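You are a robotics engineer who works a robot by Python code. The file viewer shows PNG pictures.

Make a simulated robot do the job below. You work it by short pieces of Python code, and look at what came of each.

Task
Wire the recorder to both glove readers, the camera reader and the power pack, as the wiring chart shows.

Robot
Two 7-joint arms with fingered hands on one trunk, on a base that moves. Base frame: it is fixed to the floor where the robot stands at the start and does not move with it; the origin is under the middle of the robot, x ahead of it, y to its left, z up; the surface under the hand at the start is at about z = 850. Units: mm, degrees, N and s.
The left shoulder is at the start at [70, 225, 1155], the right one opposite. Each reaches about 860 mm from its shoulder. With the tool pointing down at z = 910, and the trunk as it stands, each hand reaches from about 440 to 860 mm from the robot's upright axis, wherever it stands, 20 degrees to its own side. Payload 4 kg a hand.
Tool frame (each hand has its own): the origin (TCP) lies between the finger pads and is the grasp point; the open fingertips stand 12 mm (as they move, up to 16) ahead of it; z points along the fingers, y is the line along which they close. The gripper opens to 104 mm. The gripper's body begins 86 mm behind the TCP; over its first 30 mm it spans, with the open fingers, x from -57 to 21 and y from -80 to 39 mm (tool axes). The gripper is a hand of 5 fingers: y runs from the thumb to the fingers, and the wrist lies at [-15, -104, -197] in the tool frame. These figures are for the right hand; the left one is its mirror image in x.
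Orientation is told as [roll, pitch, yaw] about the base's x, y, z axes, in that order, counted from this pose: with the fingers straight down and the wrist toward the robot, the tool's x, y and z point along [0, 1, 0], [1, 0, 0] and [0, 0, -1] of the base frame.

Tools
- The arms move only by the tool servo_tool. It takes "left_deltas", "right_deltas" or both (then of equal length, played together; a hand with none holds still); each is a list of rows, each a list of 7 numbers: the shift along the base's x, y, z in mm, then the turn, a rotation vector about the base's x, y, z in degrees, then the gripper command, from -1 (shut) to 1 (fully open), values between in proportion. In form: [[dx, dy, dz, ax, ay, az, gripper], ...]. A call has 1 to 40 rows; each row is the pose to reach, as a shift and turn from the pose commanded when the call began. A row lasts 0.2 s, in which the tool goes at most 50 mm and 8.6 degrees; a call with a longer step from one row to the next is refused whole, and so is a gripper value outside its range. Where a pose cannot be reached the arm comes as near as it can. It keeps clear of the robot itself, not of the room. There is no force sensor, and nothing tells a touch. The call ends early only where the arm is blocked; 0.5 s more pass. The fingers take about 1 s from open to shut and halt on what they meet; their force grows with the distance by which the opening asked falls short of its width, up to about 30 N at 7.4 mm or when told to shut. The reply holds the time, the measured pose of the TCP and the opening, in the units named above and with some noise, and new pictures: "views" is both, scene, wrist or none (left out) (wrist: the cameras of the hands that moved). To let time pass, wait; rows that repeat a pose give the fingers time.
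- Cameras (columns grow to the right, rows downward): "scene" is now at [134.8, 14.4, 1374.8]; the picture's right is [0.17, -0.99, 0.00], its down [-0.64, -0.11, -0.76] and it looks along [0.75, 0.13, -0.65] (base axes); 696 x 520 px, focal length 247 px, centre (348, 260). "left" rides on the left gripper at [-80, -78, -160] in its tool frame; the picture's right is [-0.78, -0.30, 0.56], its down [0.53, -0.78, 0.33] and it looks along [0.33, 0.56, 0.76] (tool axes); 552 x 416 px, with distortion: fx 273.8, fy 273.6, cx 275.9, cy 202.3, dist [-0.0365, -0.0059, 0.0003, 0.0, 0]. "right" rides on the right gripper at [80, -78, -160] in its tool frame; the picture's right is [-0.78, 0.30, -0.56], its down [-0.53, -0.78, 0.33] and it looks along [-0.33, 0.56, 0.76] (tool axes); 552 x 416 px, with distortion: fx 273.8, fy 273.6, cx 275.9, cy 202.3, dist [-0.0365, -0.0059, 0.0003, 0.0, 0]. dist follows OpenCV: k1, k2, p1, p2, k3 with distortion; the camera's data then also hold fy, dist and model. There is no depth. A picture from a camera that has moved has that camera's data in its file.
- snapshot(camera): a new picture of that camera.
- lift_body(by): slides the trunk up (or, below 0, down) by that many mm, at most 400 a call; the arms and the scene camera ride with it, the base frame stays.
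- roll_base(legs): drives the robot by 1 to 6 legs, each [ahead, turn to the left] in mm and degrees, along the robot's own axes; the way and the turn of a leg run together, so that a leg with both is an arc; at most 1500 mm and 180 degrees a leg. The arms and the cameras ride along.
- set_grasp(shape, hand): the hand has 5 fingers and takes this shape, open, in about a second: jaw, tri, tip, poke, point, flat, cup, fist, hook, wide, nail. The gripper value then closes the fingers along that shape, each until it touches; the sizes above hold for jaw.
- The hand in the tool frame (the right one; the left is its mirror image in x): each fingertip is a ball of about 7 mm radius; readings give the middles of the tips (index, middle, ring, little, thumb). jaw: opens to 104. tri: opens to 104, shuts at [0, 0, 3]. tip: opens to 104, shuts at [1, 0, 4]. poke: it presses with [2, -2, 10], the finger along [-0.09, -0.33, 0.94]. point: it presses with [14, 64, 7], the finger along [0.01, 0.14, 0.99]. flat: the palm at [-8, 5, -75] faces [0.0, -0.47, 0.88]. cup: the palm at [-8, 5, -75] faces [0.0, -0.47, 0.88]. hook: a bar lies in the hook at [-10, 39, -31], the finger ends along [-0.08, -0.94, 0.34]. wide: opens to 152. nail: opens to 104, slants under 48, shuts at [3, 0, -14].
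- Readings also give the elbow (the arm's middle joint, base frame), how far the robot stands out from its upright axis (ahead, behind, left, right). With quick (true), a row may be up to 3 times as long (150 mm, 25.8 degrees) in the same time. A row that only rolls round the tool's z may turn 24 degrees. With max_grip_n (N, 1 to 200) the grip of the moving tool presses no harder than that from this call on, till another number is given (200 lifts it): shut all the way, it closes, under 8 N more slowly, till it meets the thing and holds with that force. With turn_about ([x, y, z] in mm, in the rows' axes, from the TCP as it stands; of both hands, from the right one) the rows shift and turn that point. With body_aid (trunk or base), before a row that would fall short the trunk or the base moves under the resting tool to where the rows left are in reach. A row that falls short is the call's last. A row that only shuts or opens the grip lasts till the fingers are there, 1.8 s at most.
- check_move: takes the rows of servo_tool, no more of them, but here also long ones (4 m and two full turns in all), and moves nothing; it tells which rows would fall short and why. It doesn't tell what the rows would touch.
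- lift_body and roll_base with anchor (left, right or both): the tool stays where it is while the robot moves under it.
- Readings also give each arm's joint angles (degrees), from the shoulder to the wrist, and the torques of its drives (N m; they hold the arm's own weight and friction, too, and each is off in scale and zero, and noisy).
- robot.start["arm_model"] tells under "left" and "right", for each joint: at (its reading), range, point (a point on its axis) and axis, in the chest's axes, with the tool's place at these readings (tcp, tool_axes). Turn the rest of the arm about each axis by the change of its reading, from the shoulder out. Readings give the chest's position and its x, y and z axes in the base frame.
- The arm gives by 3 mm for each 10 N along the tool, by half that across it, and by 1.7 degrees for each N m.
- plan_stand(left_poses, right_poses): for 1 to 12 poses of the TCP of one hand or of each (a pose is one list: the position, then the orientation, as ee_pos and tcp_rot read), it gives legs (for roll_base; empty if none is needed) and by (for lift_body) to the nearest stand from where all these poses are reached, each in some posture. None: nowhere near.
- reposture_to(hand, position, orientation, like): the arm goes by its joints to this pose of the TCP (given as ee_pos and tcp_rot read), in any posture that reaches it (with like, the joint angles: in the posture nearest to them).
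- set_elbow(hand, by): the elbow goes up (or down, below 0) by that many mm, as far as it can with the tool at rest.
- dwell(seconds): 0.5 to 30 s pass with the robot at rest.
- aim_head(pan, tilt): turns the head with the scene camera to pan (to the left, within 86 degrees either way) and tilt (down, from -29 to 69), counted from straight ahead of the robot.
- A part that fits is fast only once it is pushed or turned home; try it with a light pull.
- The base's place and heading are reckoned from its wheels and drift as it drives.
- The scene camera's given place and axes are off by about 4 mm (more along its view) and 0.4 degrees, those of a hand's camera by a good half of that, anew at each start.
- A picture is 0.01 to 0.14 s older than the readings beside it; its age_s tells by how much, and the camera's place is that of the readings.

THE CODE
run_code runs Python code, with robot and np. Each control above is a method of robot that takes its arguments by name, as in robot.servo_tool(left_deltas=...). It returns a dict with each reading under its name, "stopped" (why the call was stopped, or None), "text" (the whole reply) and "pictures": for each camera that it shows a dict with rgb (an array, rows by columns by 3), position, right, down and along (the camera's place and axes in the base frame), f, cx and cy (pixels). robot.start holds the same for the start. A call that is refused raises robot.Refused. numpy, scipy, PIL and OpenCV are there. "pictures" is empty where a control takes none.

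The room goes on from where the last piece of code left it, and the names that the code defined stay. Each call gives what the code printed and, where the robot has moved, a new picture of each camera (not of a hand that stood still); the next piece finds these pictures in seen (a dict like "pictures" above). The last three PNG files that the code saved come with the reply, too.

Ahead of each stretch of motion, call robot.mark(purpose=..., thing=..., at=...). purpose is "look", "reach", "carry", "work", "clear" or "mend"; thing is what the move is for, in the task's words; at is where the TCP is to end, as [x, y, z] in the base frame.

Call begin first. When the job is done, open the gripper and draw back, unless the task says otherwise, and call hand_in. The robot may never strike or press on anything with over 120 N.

Request:
begin()

```text
The code runs in /workdir/runs/start0.
time: 0.0
left_ee_pos: [475.3, 412.8, 1150.0]
left_tcp_rot: [0.0, 0.0, -0.1]
left_finger_gap: 103.7
left_shape: jaw
left_fingertips: [[-6.1, 58.1, 3.1], [11.7, 59.1, 4.3], [27.5, 59.8, -0.3], [42.9, 57.0, -18.6], [-0.1, -59.5, 1.7]]
left_joint angles: [59.9, 63.1, -9.5, 107.7, 69.7, -111.3, 21.5]
left_joint torques: [11.56, 5.44, 4.87, 0.33, -0.25, 0.76, -0.02]
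left_elbow: [212.9, 517.9, 1095.0]
right_ee_pos: [616.5, -25.5, 1165.7]
right_tcp_rot: [0.0, 0.0, 0.0]
right_finger_gap: 103.7
right_shape: jaw
right_fingertips: [[6.3, 57.8, 2.6], [-10.8, 59.3, 4.3], [-27.7, 58.9, 0.0], [-43.4, 56.9, -18.3], [0.2, -57.9, 2.3]]
right_joint angles: [104.3, 15.5, -73.1, 78.5, -113.6, 95.3, -121.4]
right_joint torques: [19.29, 0.82, 6.1, 1.0, -0.59, -0.53, -0.17]
right_elbow: [381.6, -293.4, 1239.0]
trunk travel left (down, up): [-650.0, 290.0]
robot x, y, heading: [1.8, 0.5, -0.1]
stands out: [691.0, 270.0, 594.0, 369.0]
chest position: [0.2, 0.7, 1154.3]
chest axes: [[1.0, 0.0, -0.0002], [0.0, 1.0, -0.0002], [0.0002, 0.0002, 1.0]]
head pan, tilt: [9.5, 40.4]
at 0 s; pictures: scene, right, left
```

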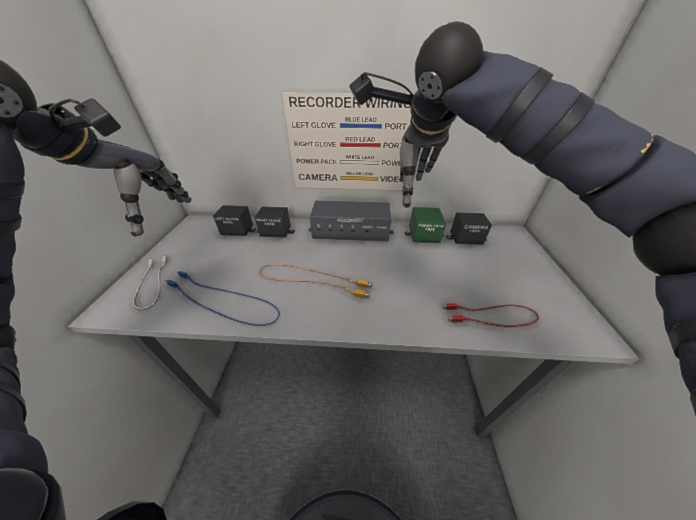

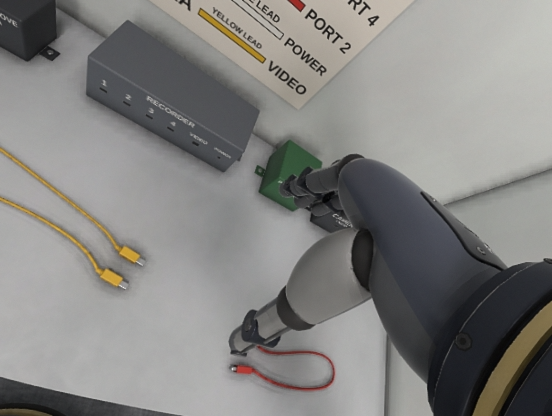

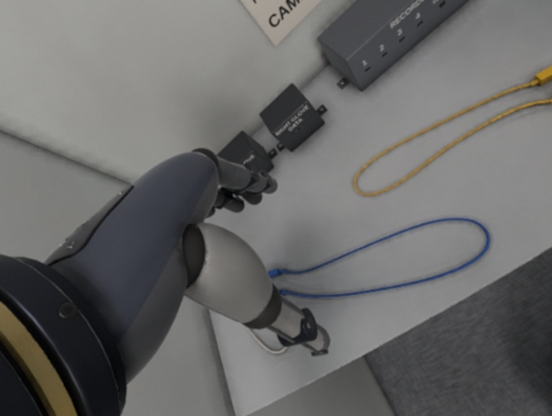

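```python
import numpy as np, cv2, json
from PIL import Image
np.set_printoptions(precision=2, suppress=True)
S=robot.start
print(S.keys())
for k,v in S['pictures'].items():
    print(k,{a:(b if a!='rgb' else b.shape) for a,b in v.items()})
print(S['arm_model'])
def zoom(pic,box,s,fn,grid=True):
    rgb=pic['rgb'] if isinstance(pic,dict) else pic
    x0,y0,x1,y1=box
    im=cv2.resize(np.ascontiguousarray(rgb[y0:y1,x0:x1]),None,fx=s,fy=s,interpolation=cv2.INTER_CUBIC)
    if grid:
        st=10 if s>=5 else 20
        for x in range((x0//st+1)*st,x1,st):
            X=int((x-x0+0.5)*s); cv2.line(im,(X,0),(X,6),(255,0,0),1); cv2.putText(im,str(x),(X-12,16),cv2.FONT_HERSHEY_SIMPLEX,0.35,(255,0,0),1)
        for y in range((y0//st+1)*st,y1,st):
            Y=int((y-y0+0.5)*s); cv2.line(im,(0,Y),(6,Y),(255,0,0),1); cv2.putText(im,str(y),(7,Y+4),cv2.FONT_HERSHEY_SIMPLEX,0.35,(255,0,0),1)
    Image.fromarray(im).save(fn)
P0=S['pictures']
zoom(P0['scene'],(200,80,510,255),4,'a.png')
zoom(P0['scene'],(110,240,390,340),5,'b.png')
zoom(P0['right'],(60,0,420,220),4,'c.png')
```

```text
dict_keys(['stopped', 'text', 'time', 'left_ee_pos', 'left_tcp_rot', 'left_finger_gap', 'left_shape', 'left_fingertips', 'left_joint angles', 'left_joint torques', 'left_elbow', 'right_ee_pos', 'right_tcp_rot', 'right_finger_gap', 'right_shape', 'right_fingertips', 'right_joint angles', 'right_joint torques', 'right_elbow', 'trunk travel left (down, up)', 'robot x, y, heading', 'stands out', 'chest position', 'chest axes', 'head pan, tilt', 'pictures', 'arm_model'])
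scene {'position': array([ 134.8,   14.4, 1374.8]), 'right': array([ 0.17, -0.99,  0.  ]), 'down': array([-0.64, -0.11, -0.76]), 'along': array([ 0.75,  0.13, -0.65]), 'f': 246.6, 'cx': 348.0, 'cy': 260.0, 'age_s': 0.132, 'rgb': (520, 696, 3)}
right {'position': array([ 537.9,   56.3, 1325.3]), 'right': array([ 0.29, -0.78,  0.56]), 'down': array([-0.78, -0.53, -0.33]), 'along': array([ 0.56, -0.33, -0.76]), 'f': 273.8, 'cx': 275.9, 'cy': 202.3, 'fy': 273.6, 'dist': array([-0.04, -0.01,  0.  ,  0.  ,  0.  ]), 'model': 'radial', 'age_s': 0.142, 'rgb': (416, 552, 3)}
left {'position': array([ 396.5,  331.4, 1308.2]), 'right': array([-0.29, -0.78, -0.56]), 'down': array([-0.78,  0.53, -0.33]), 'along': array([ 0.56,  0.33, -0.76]), 'f': 273.8, 'cx': 275.9, 'cy': 202.3, 'fy': 273.6, 'dist': array([-0.04, -0.01,  0.  ,  0.  ,  0.  ]), 'model': 'radial', 'age_s': 0.126, 'rgb': (416, 552, 3)}
{'left': {'at': [59.86, 63.05, -9.5, 107.67, 69.73, -111.26, 21.52], 'range': [[-66.0, 170.0], [-23.0, 147.0], [-147.0, 147.0], [2.0, 144.0], [-164.0, 164.0], [-115.0, 115.0], [-172.0, 172.0]], 'point': [[69.8, 154.8, 0.1], [69.8, 224.8, 0.1], [108.6, 313.1, -22.4], [211.6, 517.5, -59.3], [269.8, 500.1, 21.6], [369.8, 428.0, 192.6], [402.9, 428.0, 148.7]], 'axis': [[0.0, -1.0, -0.0002], [0.502, -0.0001, 0.8649], [-0.392, -0.8914, 0.2274], [0.6775, -0.4469, -0.5842], [-0.474, 0.342, -0.8114], [-0.2929, -0.9303, -0.221], [-0.602, -0.0002, 0.7985]], 'slides': [False, False, False, False, False, False, False], 'tcp': [474.3, 413.0, -4.6], 'tool_axes': [[-0.0001, 1.0, 0.0002], [1.0, 0.0001, 0.0002], [0.0002, 0.0002, -1.0]]}, 'right': {'at': [104.29, 15.5, -73.1, 78.45, -113.59, 95.25, -121.42], 'range': [[-66.0, 170.0], [-23.0, 147.0], [-147.0, 147.0], [2.0, 144.0], [-164.0, 164.0], [-115.0, 115.0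], [-172.0, 172.0]], 'point': [[69.8, -155.2, 0.1], [69.8, -225.2, 0.0], [162.2, -251.6, 23.6], [381.4, -294.9, 85.5], [434.7, -219.6, 127.0], [510.4, -40.4, 208.3], [543.5, -40.4, 164.4]], 'axis': [[0.0, -1.0, -0.0002], [0.247, 0.0002, -0.969], [0.9338, -0.2672, 0.238], [-0.3116, -0.2803, 0.9079], [0.3593, 0.8498, 0.3857], [-0.6815, 0.5213, -0.5137], [0.602, 0.0002, -0.7985]], 'slides': [False, False, False, False, False, False, False], 'tcp': [614.9, -25.4, 11.1], 'tool_axes': [[-0.0001, 1.0, 0.0001], [1.0, 0.0001, 0.0002], [0.0002, 0.0001, -1.0]]}}
at 0 s; pictures: a.png, b.png, c.png
```

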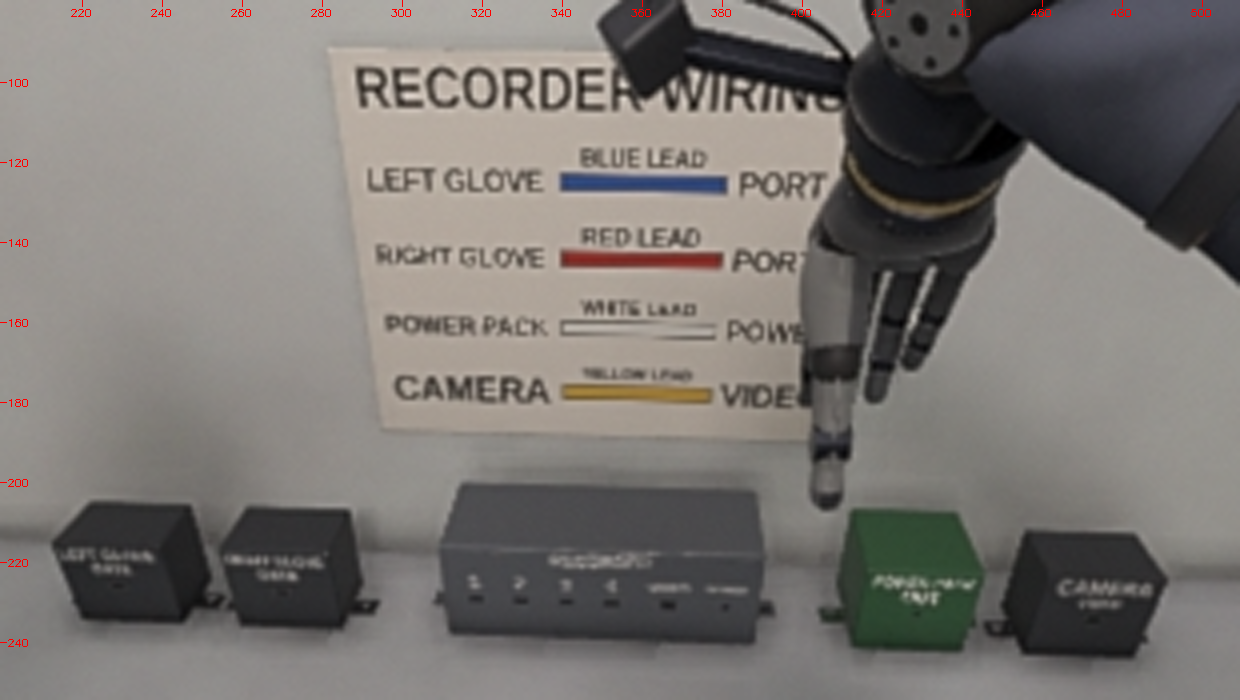

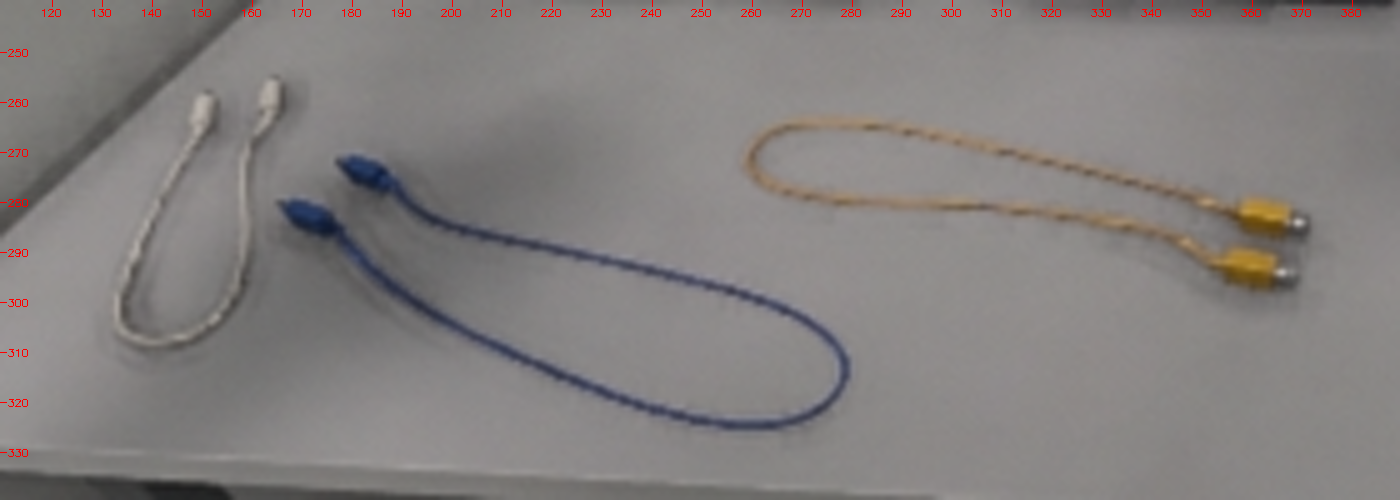

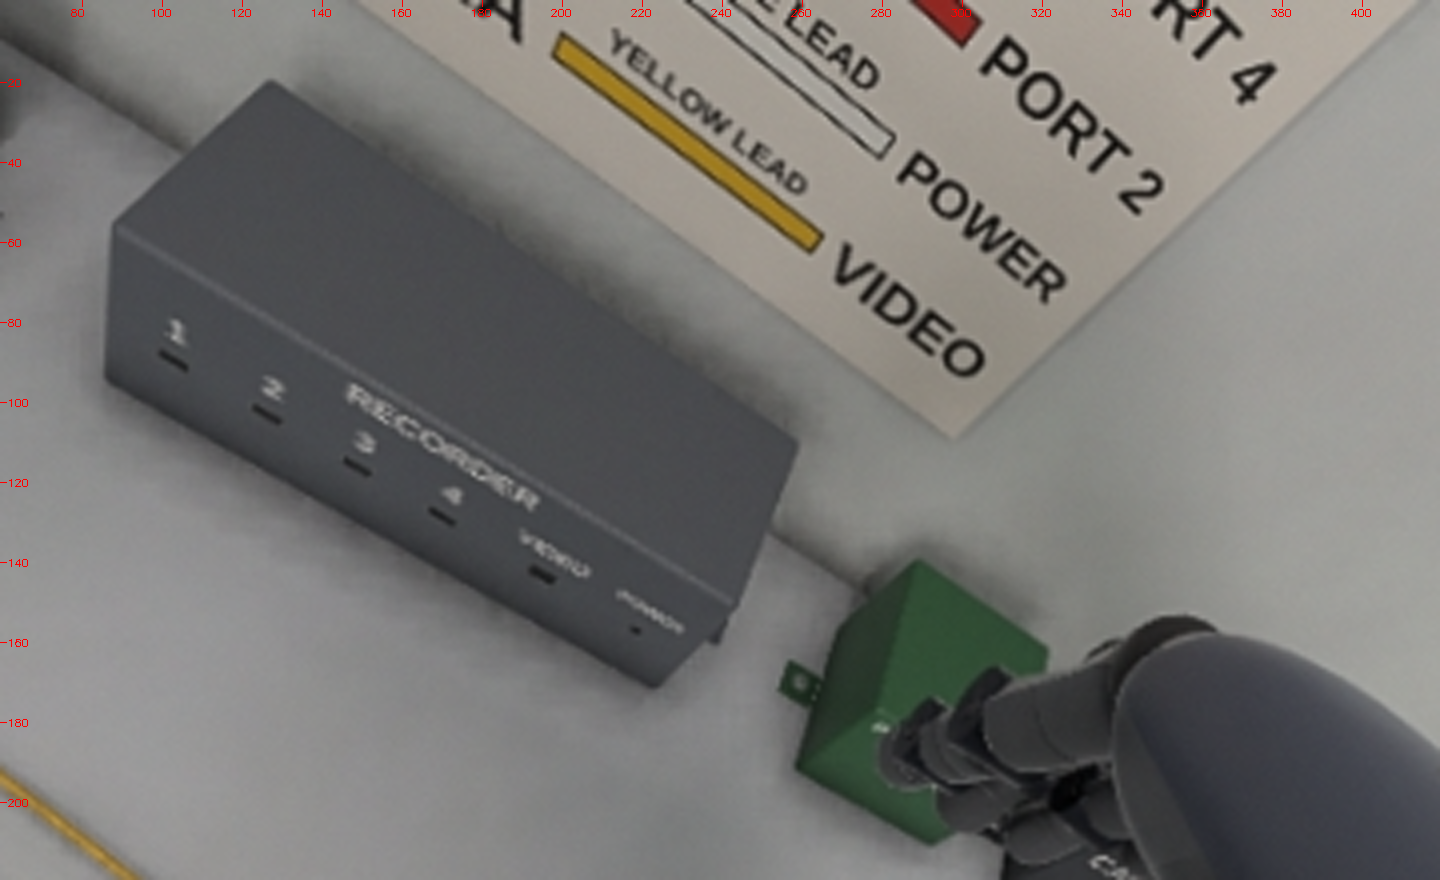

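```python
from scipy.spatial.transform import Rotation as Rot
from scipy.optimize import least_squares
np.set_printoptions(precision=3, suppress=True)
def Kd(p):
    K=np.array([[p['f'],0,p['cx']],[0,p.get('fy',p['f']),p['cy']],[0,0,1.]])
    d=np.array(p.get('dist',np.zeros(5)),float)
    return K,d
def camR(p): return np.array([p['right'],p['down'],p['along']],float).T
def ray(p,uv):
    K,d=Kd(p)
    n=cv2.undistortPoints(np.array([[uv]],float),K,d)[0,0]
    v=camR(p)@np.array([n[0],n[1],1.]); return np.array(p['position'],float),v/np.linalg.norm(v)
def proj(p,X):
    K,d=Kd(p); X=np.atleast_2d(np.array(X,float))
    c=(X-np.array(p['position']))@camR(p)
    uv=cv2.projectPoints(c,np.zeros(3),np.zeros(3),K,d)[0][:,0]
    return uv if len(uv)>1 else uv[0]
def onplane(p,uv,ax,val):
    o,v=ray(p,uv); return o+v*(val-o[ax])/v[ax]
def tri(obs):
    A=np.zeros((3,3));b=np.zeros(3)
    for p,uv in obs:
        o,v=ray(p,uv);M=np.eye(3)-np.outer(v,v);A+=M;b+=M@o
    X=np.linalg.solve(A,b)
    return X,[np.round(proj(p,X)-np.array(uv),1) for p,uv in obs]
def snap(cam,n=6):
    ims=[];ps=[]
    for i in range(n):
        r=robot.snapshot(camera=cam); p=r['pictures'][cam]; ims.append(p['rgb'].astype(np.float32)); ps.append(p)
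    q=dict(ps[-1]); q['rgbf']=np.mean(ims,0); q['rgb']=np.clip(q['rgbf']+.5,0,255).astype(np.uint8)
    for k in ['position','right','down','along']: q[k]=np.mean([p[k] for p in ps],0)
    q['reply']={k:v for k,v in r.items() if k!='pictures'}
    q['sd']=np.std([p['position'] for p in ps],0)
    return q
A={c:snap(c,8) for c in ['scene','right','left']}
for c in A: print(c,A[c]['position'],A[c]['sd'],A[c]['right'],A[c]['down'],A[c]['along'])
print(A['left']['reply'])
zoom(A['scene'],(205,190,505,250),5,'a.png')
zoom(A['right'],(70,170,350,400),5,'b.png')
zoom(A['left'],(200,0,460,200),5,'c.png')
```

```text
scene [ 134.8   14.4 1374.8] [0. 0. 0.] [ 0.165 -0.986  0.   ] [-0.639 -0.107 -0.761] [ 0.751  0.126 -0.648]
right [ 537.9   56.3 1325.3] [0. 0. 0.] [ 0.295 -0.776  0.557] [-0.777 -0.534 -0.333] [ 0.556 -0.335 -0.761]
left [ 396.5  331.4 1308.2] [0. 0. 0.] [-0.295 -0.777 -0.557] [-0.778  0.533 -0.333] [ 0.555  0.335 -0.761]
{'stopped': None, 'text': 'taken', 'taken': ''}
at 0 s; pictures: a.png, b.png, c.png
```

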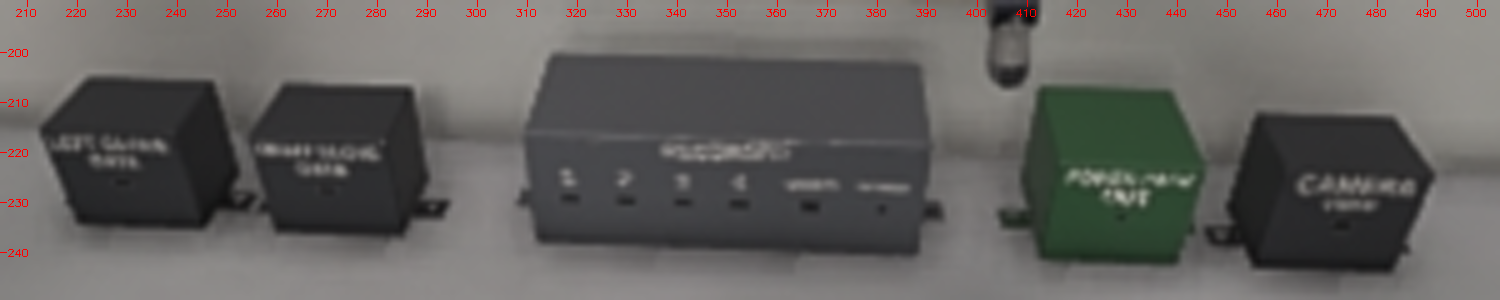

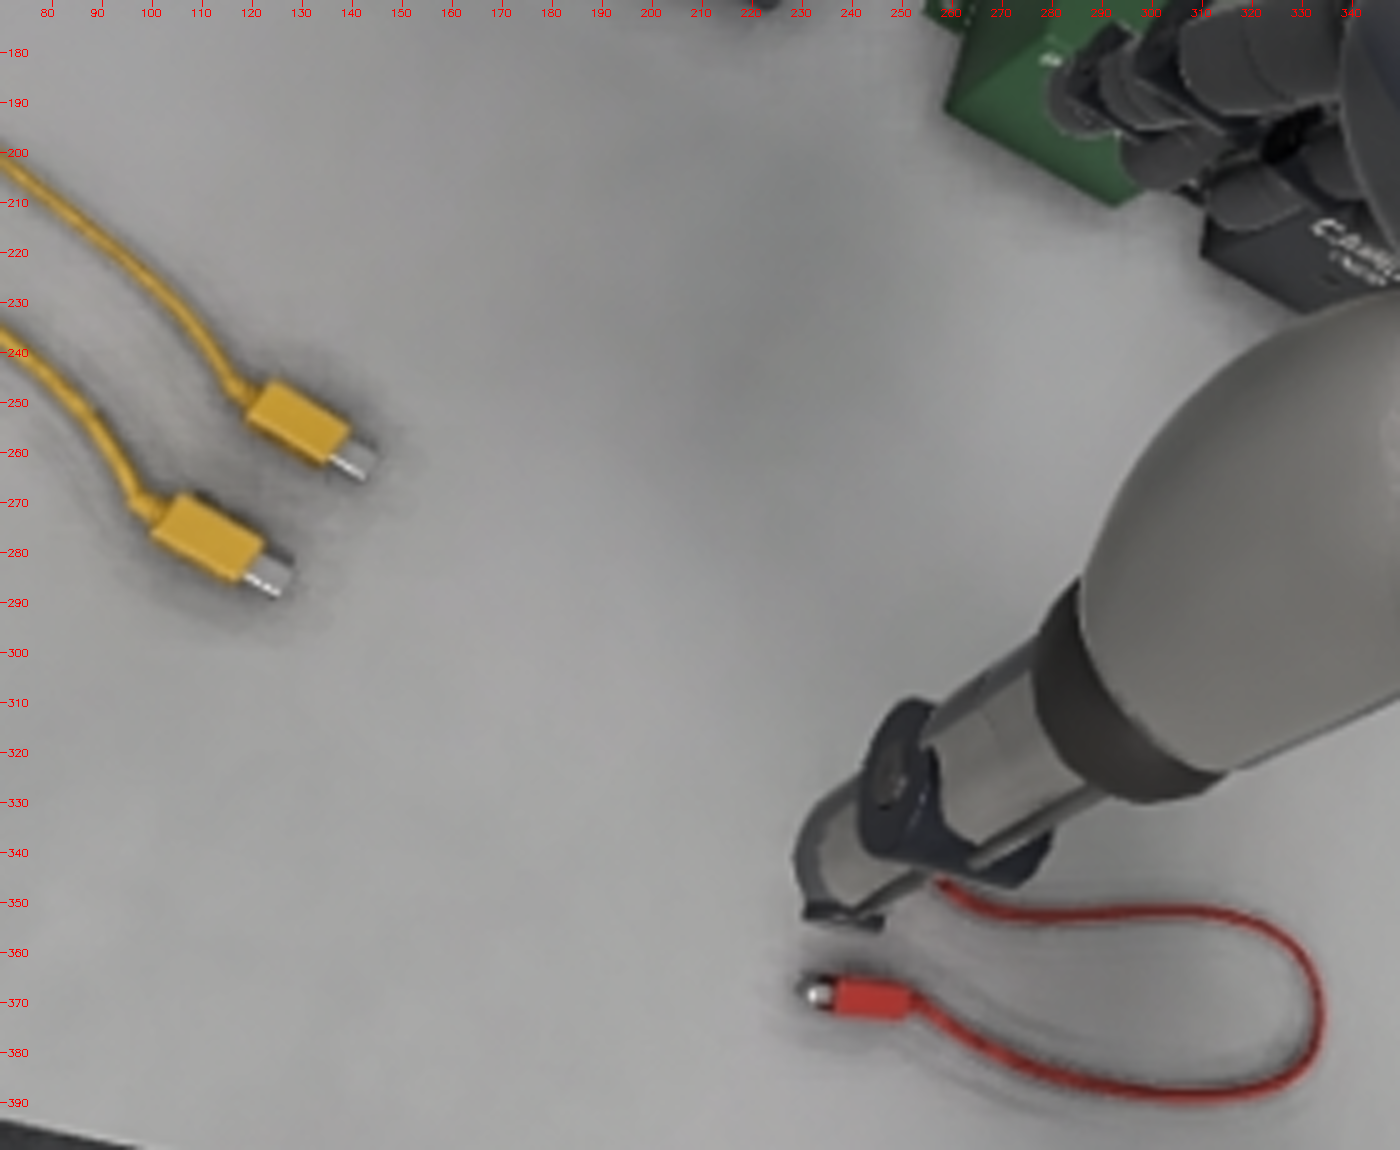

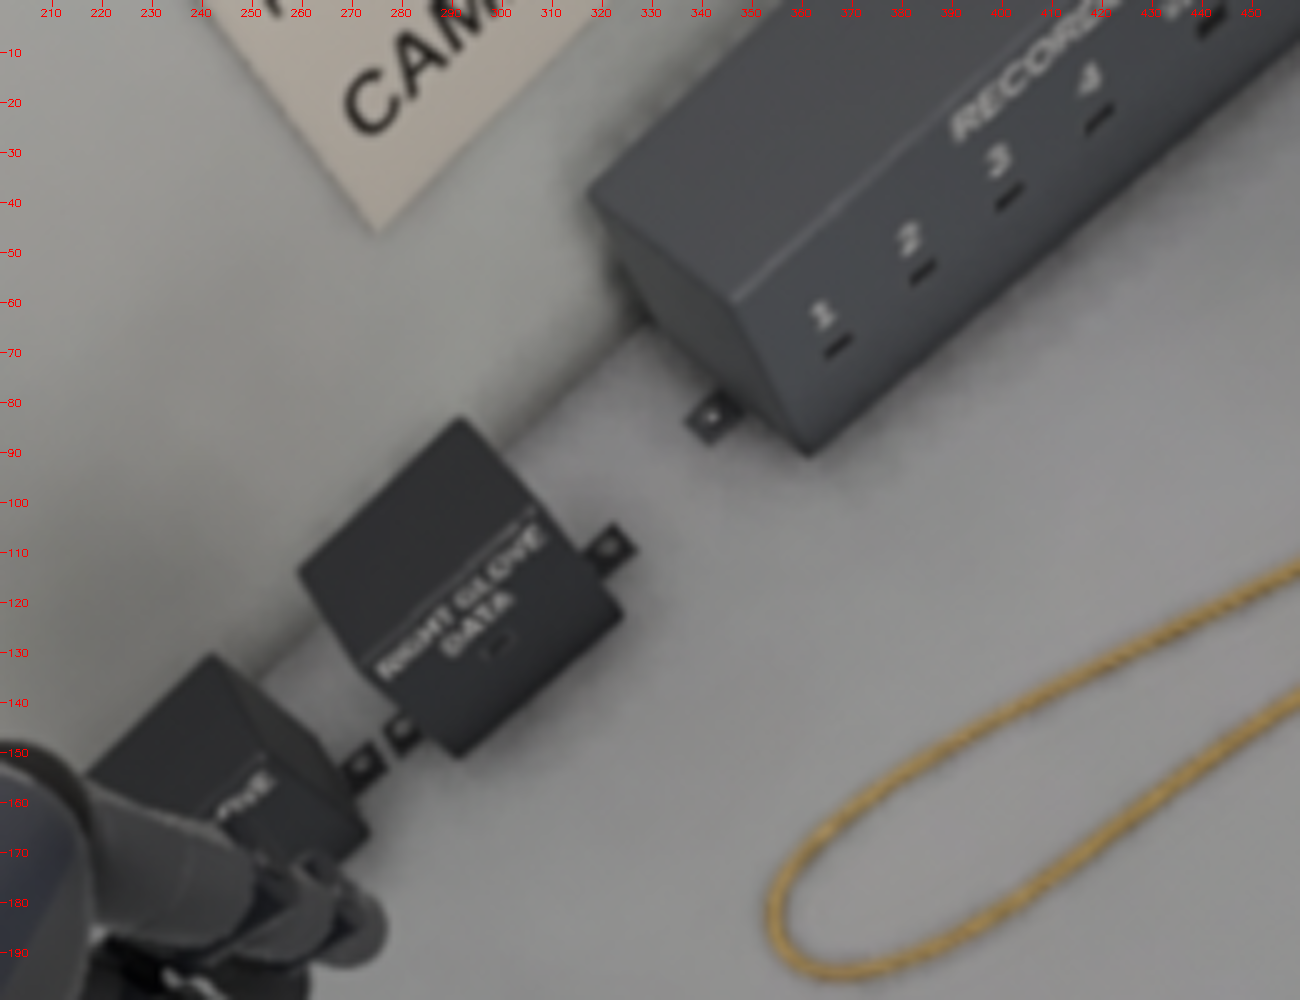

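```python
s,r_,l_=A['scene'],A['right'],A['left']
def z2(box,sc,X,Y): return (box[0]+X/sc-0.5, box[1]+Y/sc-0.5)
a=lambda X,Y:z2((205,190),5,X,Y); c=lambda X,Y:z2((200,0),5,X,Y); rr=lambda X,Y:z2((60,0),4,X,Y); b=lambda X,Y:z2((70,170),5,X,Y)
F={'p1':[(s,a(570,199)),(l_,c(838,347)),(r_,rr(173,361))],
'p2':[(s,a(626,201)),(l_,c(922,272)),(r_,rr(267,414))],
'p3':[(s,a(683,203)),(l_,c(1009,197)),(r_,rr(357,465))],
'p4':[(s,a(739,204)),(l_,c(1099,120)),(r_,rr(442,516))],
'video':[(s,a(810,207)),(l_,c(1212,23)),(r_,rr(542,574))],
'power':[(s,a(882,209)),(r_,rr(636,630))],
'rec_bl':[(s,a(537,241)),(l_,c(808,458)),(r_,rr(106,379))],
'rec_tl':[(s,a(526,134)),(l_,c(735,299)),(r_,rr(114,225))],
'rec_br':[(s,a(918,254)),(r_,rr(656,688))],
'rec_tr':[(s,a(932,143)),(r_,rr(735,604))],
'rec_tlb':[(s,a(553,54)),(l_,c(587,190)),(r_,rr(271,79))],
'rec_trb':[(s,a(920,64)),(r_,rr(799,442))],
'rg':[(s,a(327,190)),(l_,c(497,647))],
'rg_bl':[(s,a(274,233)),(l_,c(458,759))],
'rg_br':[(s,a(405,236)),(l_,c(624,614))],
'lg_br':[(s,a(206,229)),(l_,c(371,833))],
'cam':[(s,a(1342,225)),(r_,b(1331,278))],
'cam_bl':[(s,a(1252,267)),(r_,b(1201,252))],
'pp_bl':[(s,a(1039,261)),(r_,b(945,108))],
'pp_br':[(s,a(1176,265)),(r_,b(1117,207))],
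}
for k,v in F.items():
    X,e=tri(v); print(k,X.round(1),e)
sb=lambda X,Y:z2((110,240),5,X,Y)
for k,v in {'y1':[(s,sb(1263,215)),(r_,b(298,421))],'y2':[(s,sb(1248,267)),(r_,b(208,537))]}.items():
    print(k,*tri(v))
for k,uv in dict(w1=sb(203,107),w2=sb(272,93),b1=sb(364,169),b2=sb(309,214),r1=(452,306),r2=(458,319),tl=(70,327),tr=(638,359),bl=(190,213),br=(525,224),lg=a(123,182),pp=a(1121,217)).items():
    print(k,onplane(s,uv,2,855).round(1))
zoom(s,(435,290,550,335),10,'a.png')
zoom(s,(125,245,205,320),12,'b.png')
zoom(l_,(240,250,330,360),10,'c.png')
```

```text
p1 [839.6 232.3 895. ] [array([ 1.5, -0.2]), array([-0.9,  0.5]), array([-2.8, -0.5])]
p2 [843.3 192.9 895.8] [array([ 1.5, -0.3]), array([-0.9,  0.5]), array([-2.6, -0.2])]
p3 [847.4 153.5 895.9] [array([ 1.3, -0.3]), array([-1. ,  0.3]), array([-2.4,  0.1])]
p4 [849.6 114.2 897.5] [array([ 1.3, -0.2]), array([-1. ,  0.1]), array([-2.4, -0. ])]
video [854.3  65.5 897.6] [array([ 1.2, -0.3]), array([-1., -0.]), array([-2.2,  0.2])]
power [862.7  16.6 895.3] [array([ 1. , -0.2]), array([-1.8, -0.7])]
rec_bl [840.3 260.3 855. ] [array([ 1.5, -0.1]), array([-0.8,  0.5]), array([-2.6, -0.6])]
rec_tl [838.5 258.8 946. ] [array([ 1.6, -0.4]), array([-1.1,  0.8]), array([-2.8,  0. ])]
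rec_br [869.6 -11.7 855.3] [array([ 0.9, -0.2]), array([-1.5, -0.5])]
rec_tr [866.7 -10.6 948.3] [array([ 0.7, -0.2]), array([-1.3, -0.4])]
rec_tlb [953.  271.1 946.4] [array([ 1.4, -0.2]), array([-0.7,  0.5]), array([-2.5, -0.7])]
rec_trb [979.    1.  948.5] [array([ 0.9, -0.3]), array([-1.7, -0.5])]
rg [809.4 402.6 904.8] [array([ 0.3, -0.5]), array([0.2, 0.9])]
rg_bl [805.9 448.5 866.9] [array([ 0.6, -0.8]), array([0.3, 1.6])]
rg_br [818.6 355.6 865.3] [array([ 0.3, -0.6]), array([0.2, 1.1])]
lg_br [803.5 500.2 865.5] [array([ 0.5, -0.6]), array([0.2, 1.3])]
cam [ 891.8 -292.   898.5] [array([ 0.7, -0.5]), array([-1.2, -0. ])]
cam_bl [ 891.7 -244.8  857.5] [array([ 0.9, -0.5]), array([-1.4, -0.1])]
pp_bl [879.2 -98.3 853.6] [array([ 1.1, -0.4]), array([-1.8, -0.4])]
pp_br [ 884.1 -192.4  858.6] [array([ 1.1, -0.6]), array([-1.7, -0.2])]
y1 [640.362  53.761 858.648] [array([ 1.2, -0. ]), array([-2.3, -0.9])]
y2 [600.259  57.119 856.943] [array([1.3, 0. ]), array([-2.6, -0.9])]
w1 [626.6 746.4 855. ]
w2 [646.6 712.6 855. ]
b1 [591.3 604.6 855. ]
b2 [551.4 610.8 855. ]
r1 [ 596.2 -189.6  855. ]
r2 [ 555.3 -198.3  855. ]
tl [372.4 748.9 855. ]
tr [ 510.2 -572.6  855. ]
bl [927.1 818.3 855. ]
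br [1067.  -533.9  855. ]
lg [862.1 604.3 855. ]
pp [ 940.8 -156.1  855. ]
at 0 s; pictures: a.png, b.png, c.png
```

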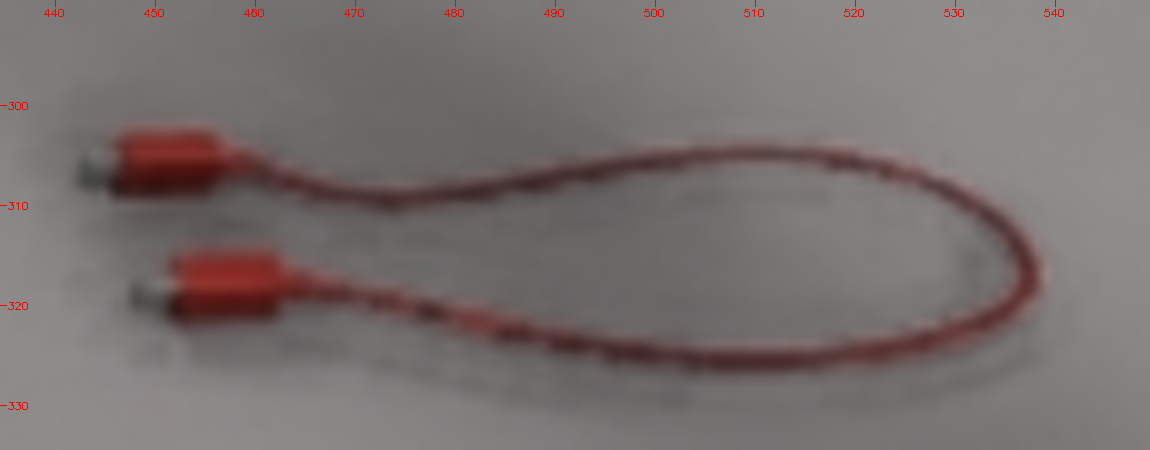

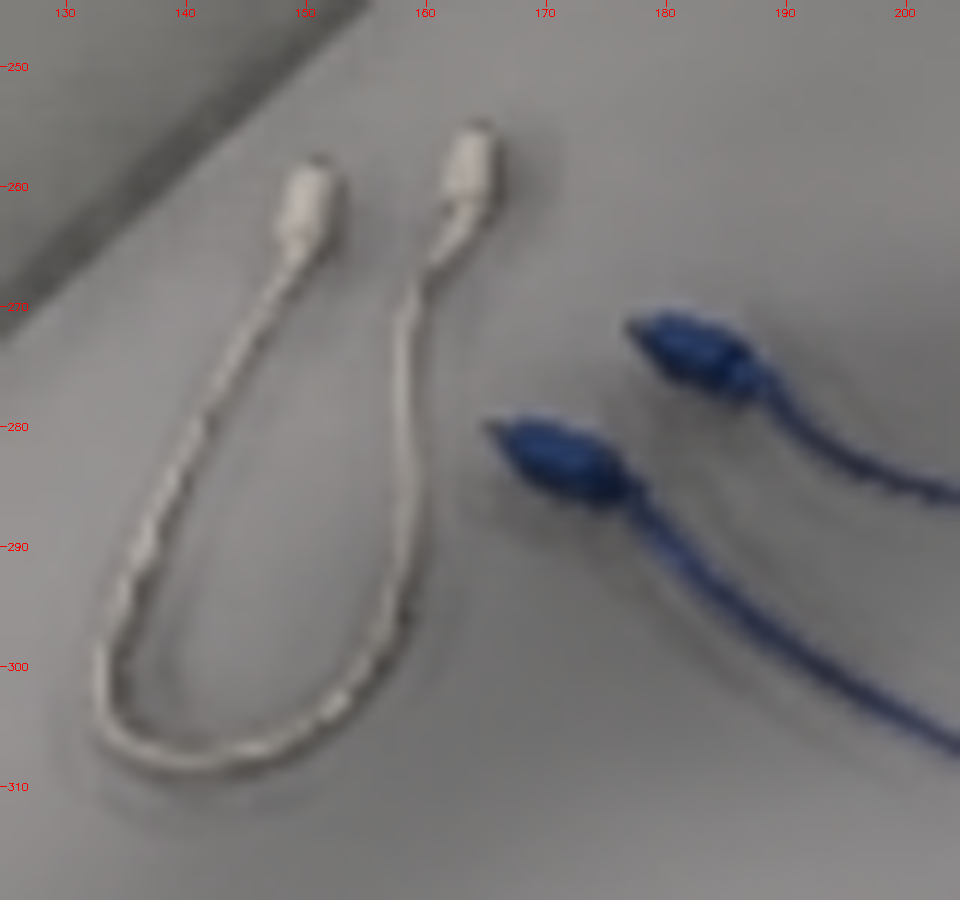

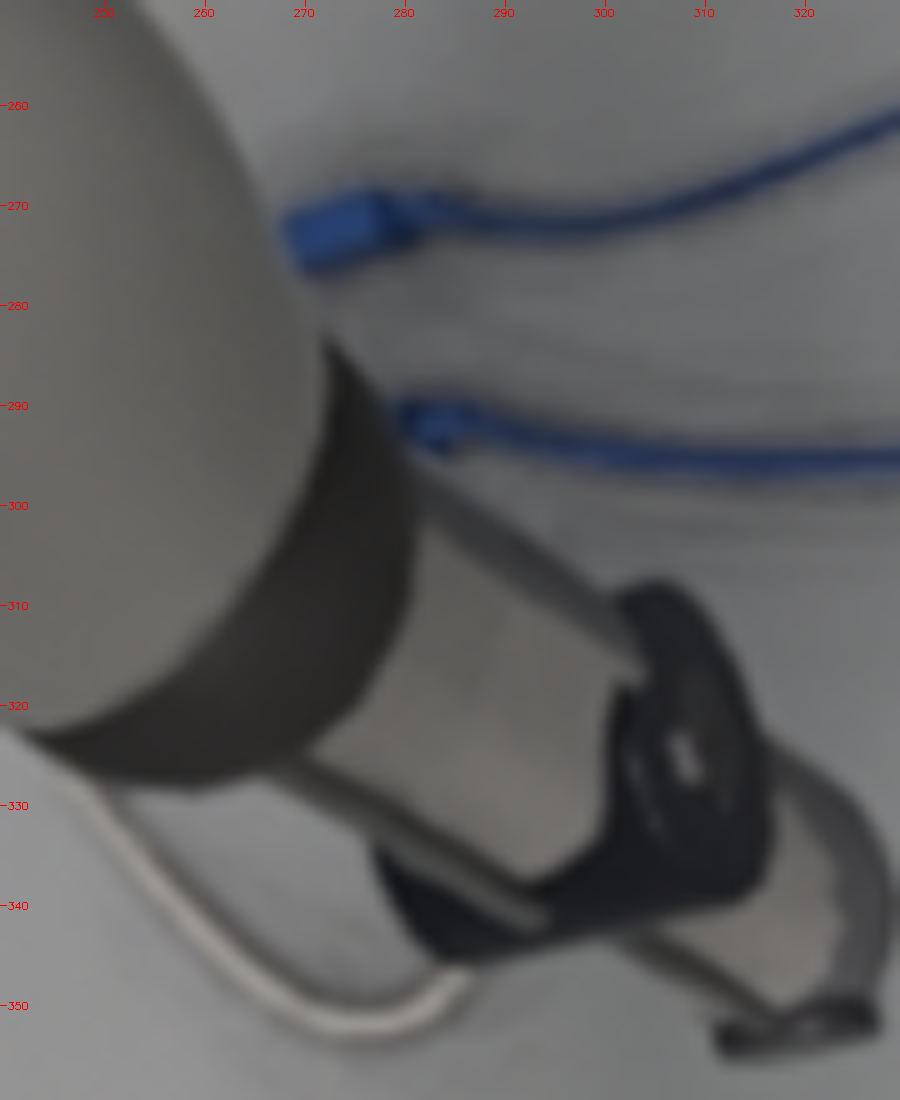

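```python
TH=np.radians(6.0)
def toT(X): 
    X=np.array(X,float); return np.array([X[0]*np.cos(TH)+X[1]*np.sin(TH),-X[0]*np.sin(TH)+X[1]*np.cos(TH),X[2]])
zoom(s,(0,260,696,520),2,'a.png')
zoom(r_,(330,130,552,416),4,'b.png')
zoom(l_,(150,280,552,416),3,'c.png')
for uv in [(236,345),(200,400),(150,470),(466,357),(490,440),(508,515),(345,492)]:
    print(uv,toT(onplane(s,uv,2,0)).round(0))
for uv in [(68,326),(189,214),(639,359),(525,224),(350,344)]:
    print(uv,toT(onplane(s,uv,2,850)).round(0))
print(S['text'])
```

```text
(236, 345) [904. 734.   0.]
(200, 400) [588. 793.   0.]
(150, 470) [305. 863.   0.]
(466, 357) [ 912. -648.    0.]
(490, 440) [ 504. -636.    0.]
(508, 515) [ 261. -615.    0.]
(345, 492) [287.  22.   0.]
(68, 326) [454. 720. 850.]
(189, 214) [1008.  723.  850.]
(639, 359) [ 451. -631.  850.]
(525, 224) [1014. -649.  850.]
(350, 344) [448.  15. 850.]
time: 0.0
left_ee_pos: [475.3, 412.8, 1150.0]
left_tcp_rot: [0.0, 0.0, -0.1]
left_finger_gap: 103.7
left_shape: jaw
left_fingertips: [[-6.1, 58.1, 3.1], [11.7, 59.1, 4.3], [27.5, 59.8, -0.3], [42.9, 57.0, -18.6], [-0.1, -59.5, 1.7]]
left_joint angles: [59.9, 63.1, -9.5, 107.7, 69.7, -111.3, 21.5]
left_joint torques: [11.56, 5.44, 4.87, 0.33, -0.25, 0.76, -0.02]
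left_elbow: [212.9, 517.9, 1095.0]
right_ee_pos: [616.5, -25.5, 1165.7]
right_tcp_rot: [0.0, 0.0, 0.0]
right_finger_gap: 103.7
right_shape: jaw
right_fingertips: [[6.3, 57.8, 2.6], [-10.8, 59.3, 4.3], [-27.7, 58.9, 0.0], [-43.4, 56.9, -18.3], [0.2, -57.9, 2.3]]
right_joint angles: [104.3, 15.5, -73.1, 78.5, -113.6, 95.3, -121.4]
right_joint torques: [19.29, 0.82, 6.1, 1.0, -0.59, -0.53, -0.17]
right_elbow: [381.6, -293.4, 1239.0]
trunk travel left (down, up): [-650.0, 290.0]
robot x, y, heading: [1.8, 0.5, -0.1]
stands out: [691.0, 270.0, 594.0, 369.0]
chest position: [0.2, 0.7, 1154.3]
chest axes: [[1.0, 0.0, -0.0002], [0.0, 1.0, -0.0002], [0.0002, 0.0002, 1.0]]
head pan, tilt: [9.5, 40.4]
at 0 s; pictures: a.png, b.png, c.png
```

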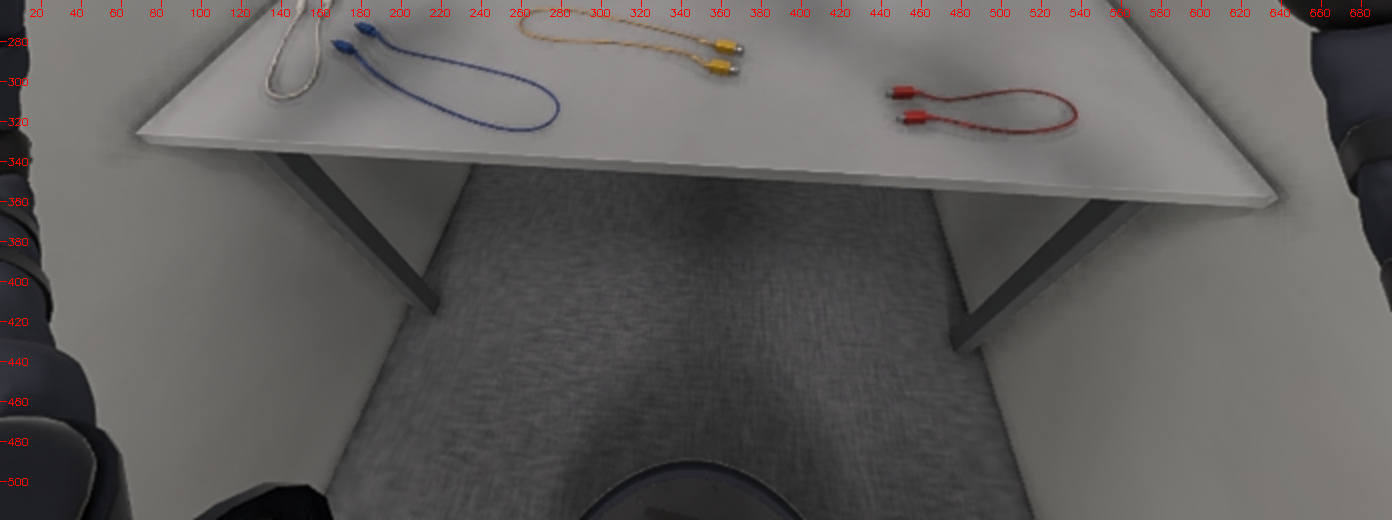

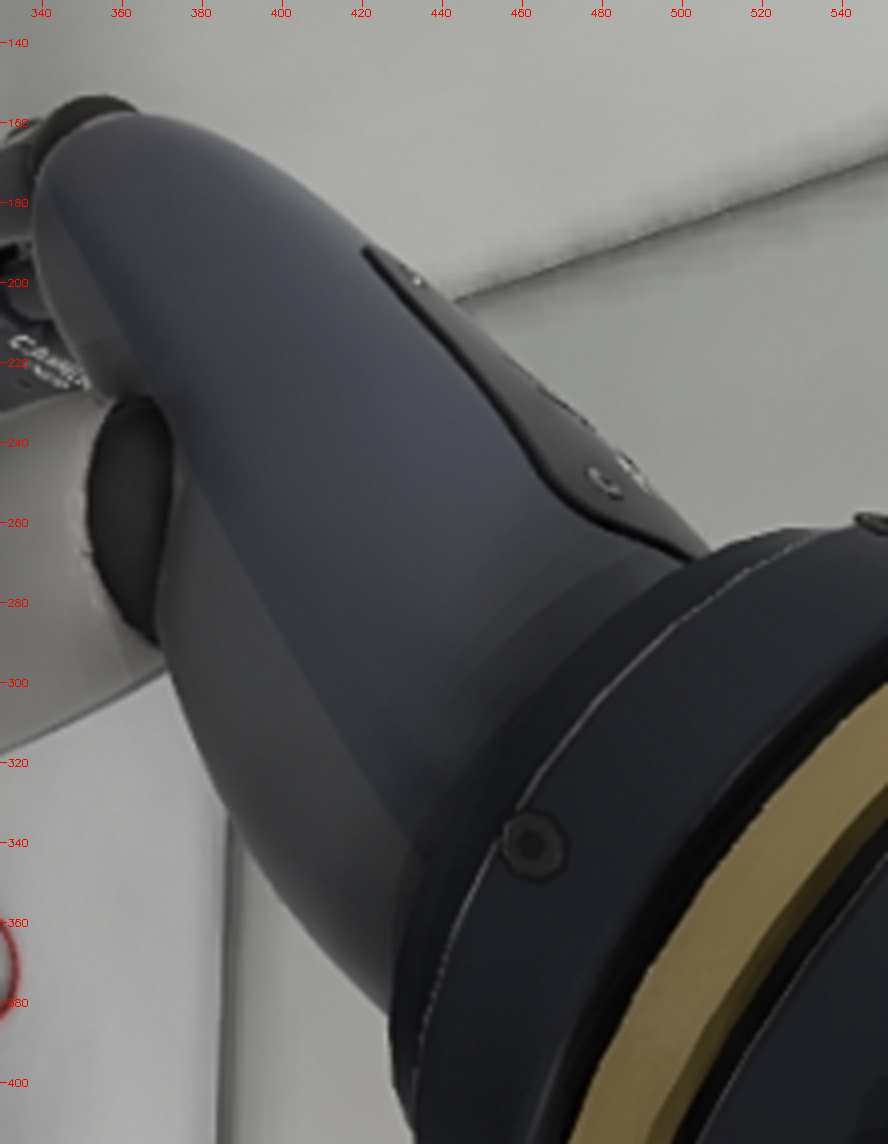

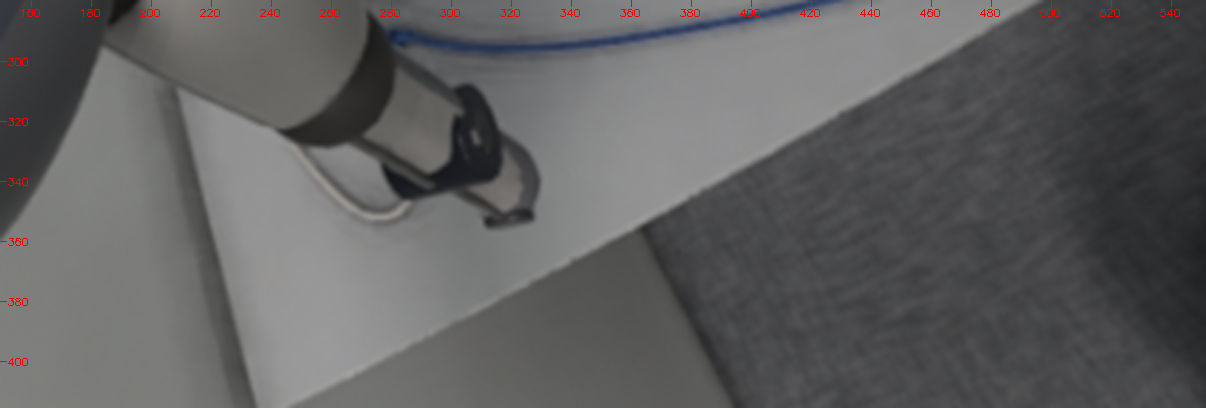

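```python
AM=S['arm_model']
def rodr(a,t):
    K=np.array([[0,-a[2],a[1]],[a[2],0,-a[0]],[-a[1],a[0],0]]); return np.eye(3)+np.sin(t)*K+(1-np.cos(t))*K@K
MM={h:dict(at=np.array(AM[h]['at']),rng=np.array(AM[h]['range']),pt=np.array(AM[h]['point']),ax=np.array(AM[h]['axis'])/np.linalg.norm(AM[h]['axis'],axis=1)[:,None],tcp=np.array(AM[h]['tcp']),R=np.array(AM[h]['tool_axes']).T) for h in AM}
def fk(h,q):
    m=MM[h];R=np.eye(3);t=np.zeros(3);pts=[];axs=[]
    for i in range(7):
        pts.append(R@m['pt'][i]+t);axs.append(R@m['ax'][i])
        Ri=rodr(m['ax'][i],np.radians(q[i]-m['at'][i])); t=t+R@(m['pt'][i]-Ri@m['pt'][i]); R=R@Ri
    return R@m['tcp']+t,R@m['R'],np.array(pts),np.array(axs)
R0=np.array([[0,1,0],[1,0,0],[0,0,-1.]]).T
def rpy2R(rpy): return Rot.from_euler('xyz',rpy,degrees=True).as_matrix()@R0
def R2rpy(R): return Rot.from_matrix(R@R0.T).as_euler('xyz',degrees=True)
def Rz(d): return Rot.from_euler('z',d,degrees=True).as_matrix()
def Ry(d): return Rot.from_euler('y',d,degrees=True).as_matrix()
def Rx(d): return Rot.from_euler('x',d,degrees=True).as_matrix()
def graspR(h,head,tilt):
    # plug points along heading `head` (deg); fingers lean forward by tilt
    return Rz(head)@Ry(-tilt)@Rz(-90 if h=='right' else 90)@R0
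def ik(h,p,R,q0,it=60,center=0.0):
    m=MM[h];q=np.array(q0,float);lo,hi=m['rng'].T
    for k in range(it):
        P,Q,pts,axs=fk(h,q)
        e=np.r_[p-P,200*Rot.from_matrix(R@Q.T).as_rotvec()]
        if np.linalg.norm(e)<0.3 and (center==0 or k>25): break
        J=np.vstack([np.cross(axs,P-pts).T,200*axs.T])
        act=np.ones(7)
        for _ in range(2):
            Ja=J*act
            Ji=Ja.T@np.linalg.inv(Ja@Ja.T+100*np.eye(6)); dq=Ji@e
            if center and k<25:
                x=(q-(lo+hi)/2)/((hi-lo)/2); dq=dq+(np.eye(7)-Ji@Ja)@(-center*x**5*act)
            bad=((q<=lo+1e-6)&(dq<0))|((q>=hi-1e-6)&(dq>0))
            if not bad.any():break
            act[bad]=0
        dq=np.degrees(dq);dq*=min(1,20/max(1e-9,abs(dq).max())); q=np.clip(q+dq,lo,hi)
    return q,np.linalg.norm(e)
def margin(h,q): lo,hi=MM[h]['rng'].T; return np.minimum(q-lo,hi-q).min()
rng=np.random.default_rng(0)
def iks(h,p,R,stand,n=12):
    # stand=(x,y,heading,chest z) in the same frame as p,R
    B=Rz(stand[2]);o=np.array([stand[0],stand[1],stand[3]])
    out=[];lo,hi=MM[h]['rng'].T
    for i in range(n):
        q0=MM[h]['at'] if i==0 else lo+(hi-lo)*rng.uniform(.15,.85,7)
        q,e=ik(h,B.T@(p-o),B.T@R,q0,center=0.5)
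        if e<1: out.append((margin(h,q),q,B@fk(h,q)[2][3]+o))
    out.sort(key=lambda x:-x[0]); res=[]
    for x in out:
        if all(abs(x[1]-y[1]).max()>40 for y in res): res.append(x)
    return res
# table frame
T={'y_pick_L':('left',[642,-13,858],-93),'y_pick_R':('right',[642,-13,858],-93),'r_pick_R':('right',[573,-251,858],75),'r_pick_L':('left',[573,-251,858],75),
'b_pick_L':('left',[651,540,858],70),'b_pick_R':('right',[651,540,858],70),'w_pick_L':('left',[718,641,858],20)}
for n,v in dict(LG=462,RG=315,p2=104,p4=25,vid=-24,pow=-74,PP=-236,CAM=-384).items():
    for h in ['left','right']: T[n+'_'+h[0].upper()]=(h,[843,v,893],0)
import time;t0=time.time()
for k,(h,p,hd) in T.items():
    res=iks(h,np.array(p,float),graspR(h,hd,25),(230,45,0,1200))
    print(k,[(round(m),q.round().astype(int).tolist(),e.round().astype(int).tolist()) for m,q,e in res[:3]])
print(time.time()-t0)
```

```text
y_pick_L [(22, [28, 21, -63, 122, 9, -79, 78], [457, 369, 927]), (1, [65, 26, -100, 122, -163, 70, -65], [576, 396, 1070])]
y_pick_R [(15, [84, 3, -113, 70, -60, 100, 76], [627, -177, 1156]), (11, [80, 4, -106, 70, 114, -104, -102], [624, -185, 1135])]
r_pick_R [(5, [-44, 43, 21, 139, -140, 52, -135], [151, -411, 1016]), (5, [-29, 15, 28, 139, 43, -74, 18], [163, -273, 914]), (5, [22, 97, -72, 139, -6, -32, 124], [297, -510, 1223])]
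r_pick_L []
b_pick_L [(11, [85, 60, -114, 92, -105, 104, 23], [477, 548, 1177]), (8, [38, -15, 47, 92, -82, -97, 110], [507, 197, 953]), (7, [38, -16, 48, 92, 98, 96, -70], [509, 194, 956])]
b_pick_R []
w_pick_L [(31, [21, 11, 32, 94, -32, -84, 77], [430, 346, 906]), (24, [74, 76, -101, 94, -140, 78, -27], [395, 585, 1169]), (22, [31, -1, 48, 94, 135, 74, -117], [483, 279, 925])]
LG_L [(27, [85, 54, -106, 92, -137, 82, -31], [508, 525, 1175]), (26, [29, 3, 13, 92, -34, -88, 76], [479, 289, 923]), (15, [33, -8, 25, 92, 136, 80, -113], [494, 231, 935])]
LG_R []
RG_L [(25, [91, 34, -116, 93, -127, 90, -14], [584, 440, 1198]), (17, [28, -6, -4, 93, -44, -97, 89], [472, 231, 921]), (10, [28, -13, 3, 93, 130, 92, -96], [469, 196, 926])]
RG_R []
p2_L [(20, [91, 0, -118, 73, -111, 95, -6], [630, 255, 1199]), (5, [37, -18, -27, 73, -44, -109, 114], [500, 158, 962]), (0, [66, 4, -79, 73, 27, -115, 156], [604, 276, 1070])]
p2_R [(3, [84, -20, -112, 45, -115, 99, -14], [601, -50, 1159]), (0, [57, -23, -55, 45, -8, -112, 142], [555, -36, 1048])]
p4_L [(11, [87, -12, -115, 57, -112, 98, -10], [617, 181, 1176]), (1, [66, -10, -77, 57, 22, -114, 154], [594, 192, 1072]), (1, [47, -22, -39, 57, -30, -112, 129], [530, 135, 1005])]
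p4_R [(17, [89, -6, -116, 66, -111, 96, -7], [626, -129, 1188]), (3, [41, -20, -32, 66, -39, -111, 121], [513, -57, 979]), (2, [70, -2, -85, 66, 33, -113, 159], [609, -149, 1089])]
vid_L [(2, [68, -21, -79, 41, 25, -109, 154], [581, 133, 1093]), (1, [83, -22, -111, 41, -116, 99, -15], [595, 128, 1154])]
vid_R [(22, [96, 0, -125, 74, -106, 90, -4], [629, -162, 1221]), (5, [36, -18, -26, 74, -45, -109, 112], [497, -72, 958]), (0, [34, -23, -19, 74, 127, 104, -72], [483, -47, 960])]
pow_L []
pow_R [(22, [93, 10, -119, 81, -114, 93, -5], [628, -219, 1207]), (8, [33, -15, -20, 81, -47, -106, 105], [486, -87, 943]), (0, [65, 14, -78, 81, 27, -115, 154], [596, -241, 1066])]
PP_L []
PP_R [(26, [91, 36, -116, 93, -128, 89, -15], [579, -358, 1197]), (17, [28, -6, -2, 93, -43, -97, 88], [472, -145, 920]), (10, [28, -13, 4, 93, 130, 91, -97], [470, -110, 925])]
CAM_L []
CAM_R [(27, [85, 55, -107, 91, -137, 80, -32], [504, -439, 1176]), (26, [30, 3, 15, 91, -34, -87, 74], [481, -200, 924]), (20, [40, 46, -40, 91, 14, -95, 121], [466, -408, 1028])]
14.063019275665283
at 0 s; pictures: none, as the robot has not moved
```

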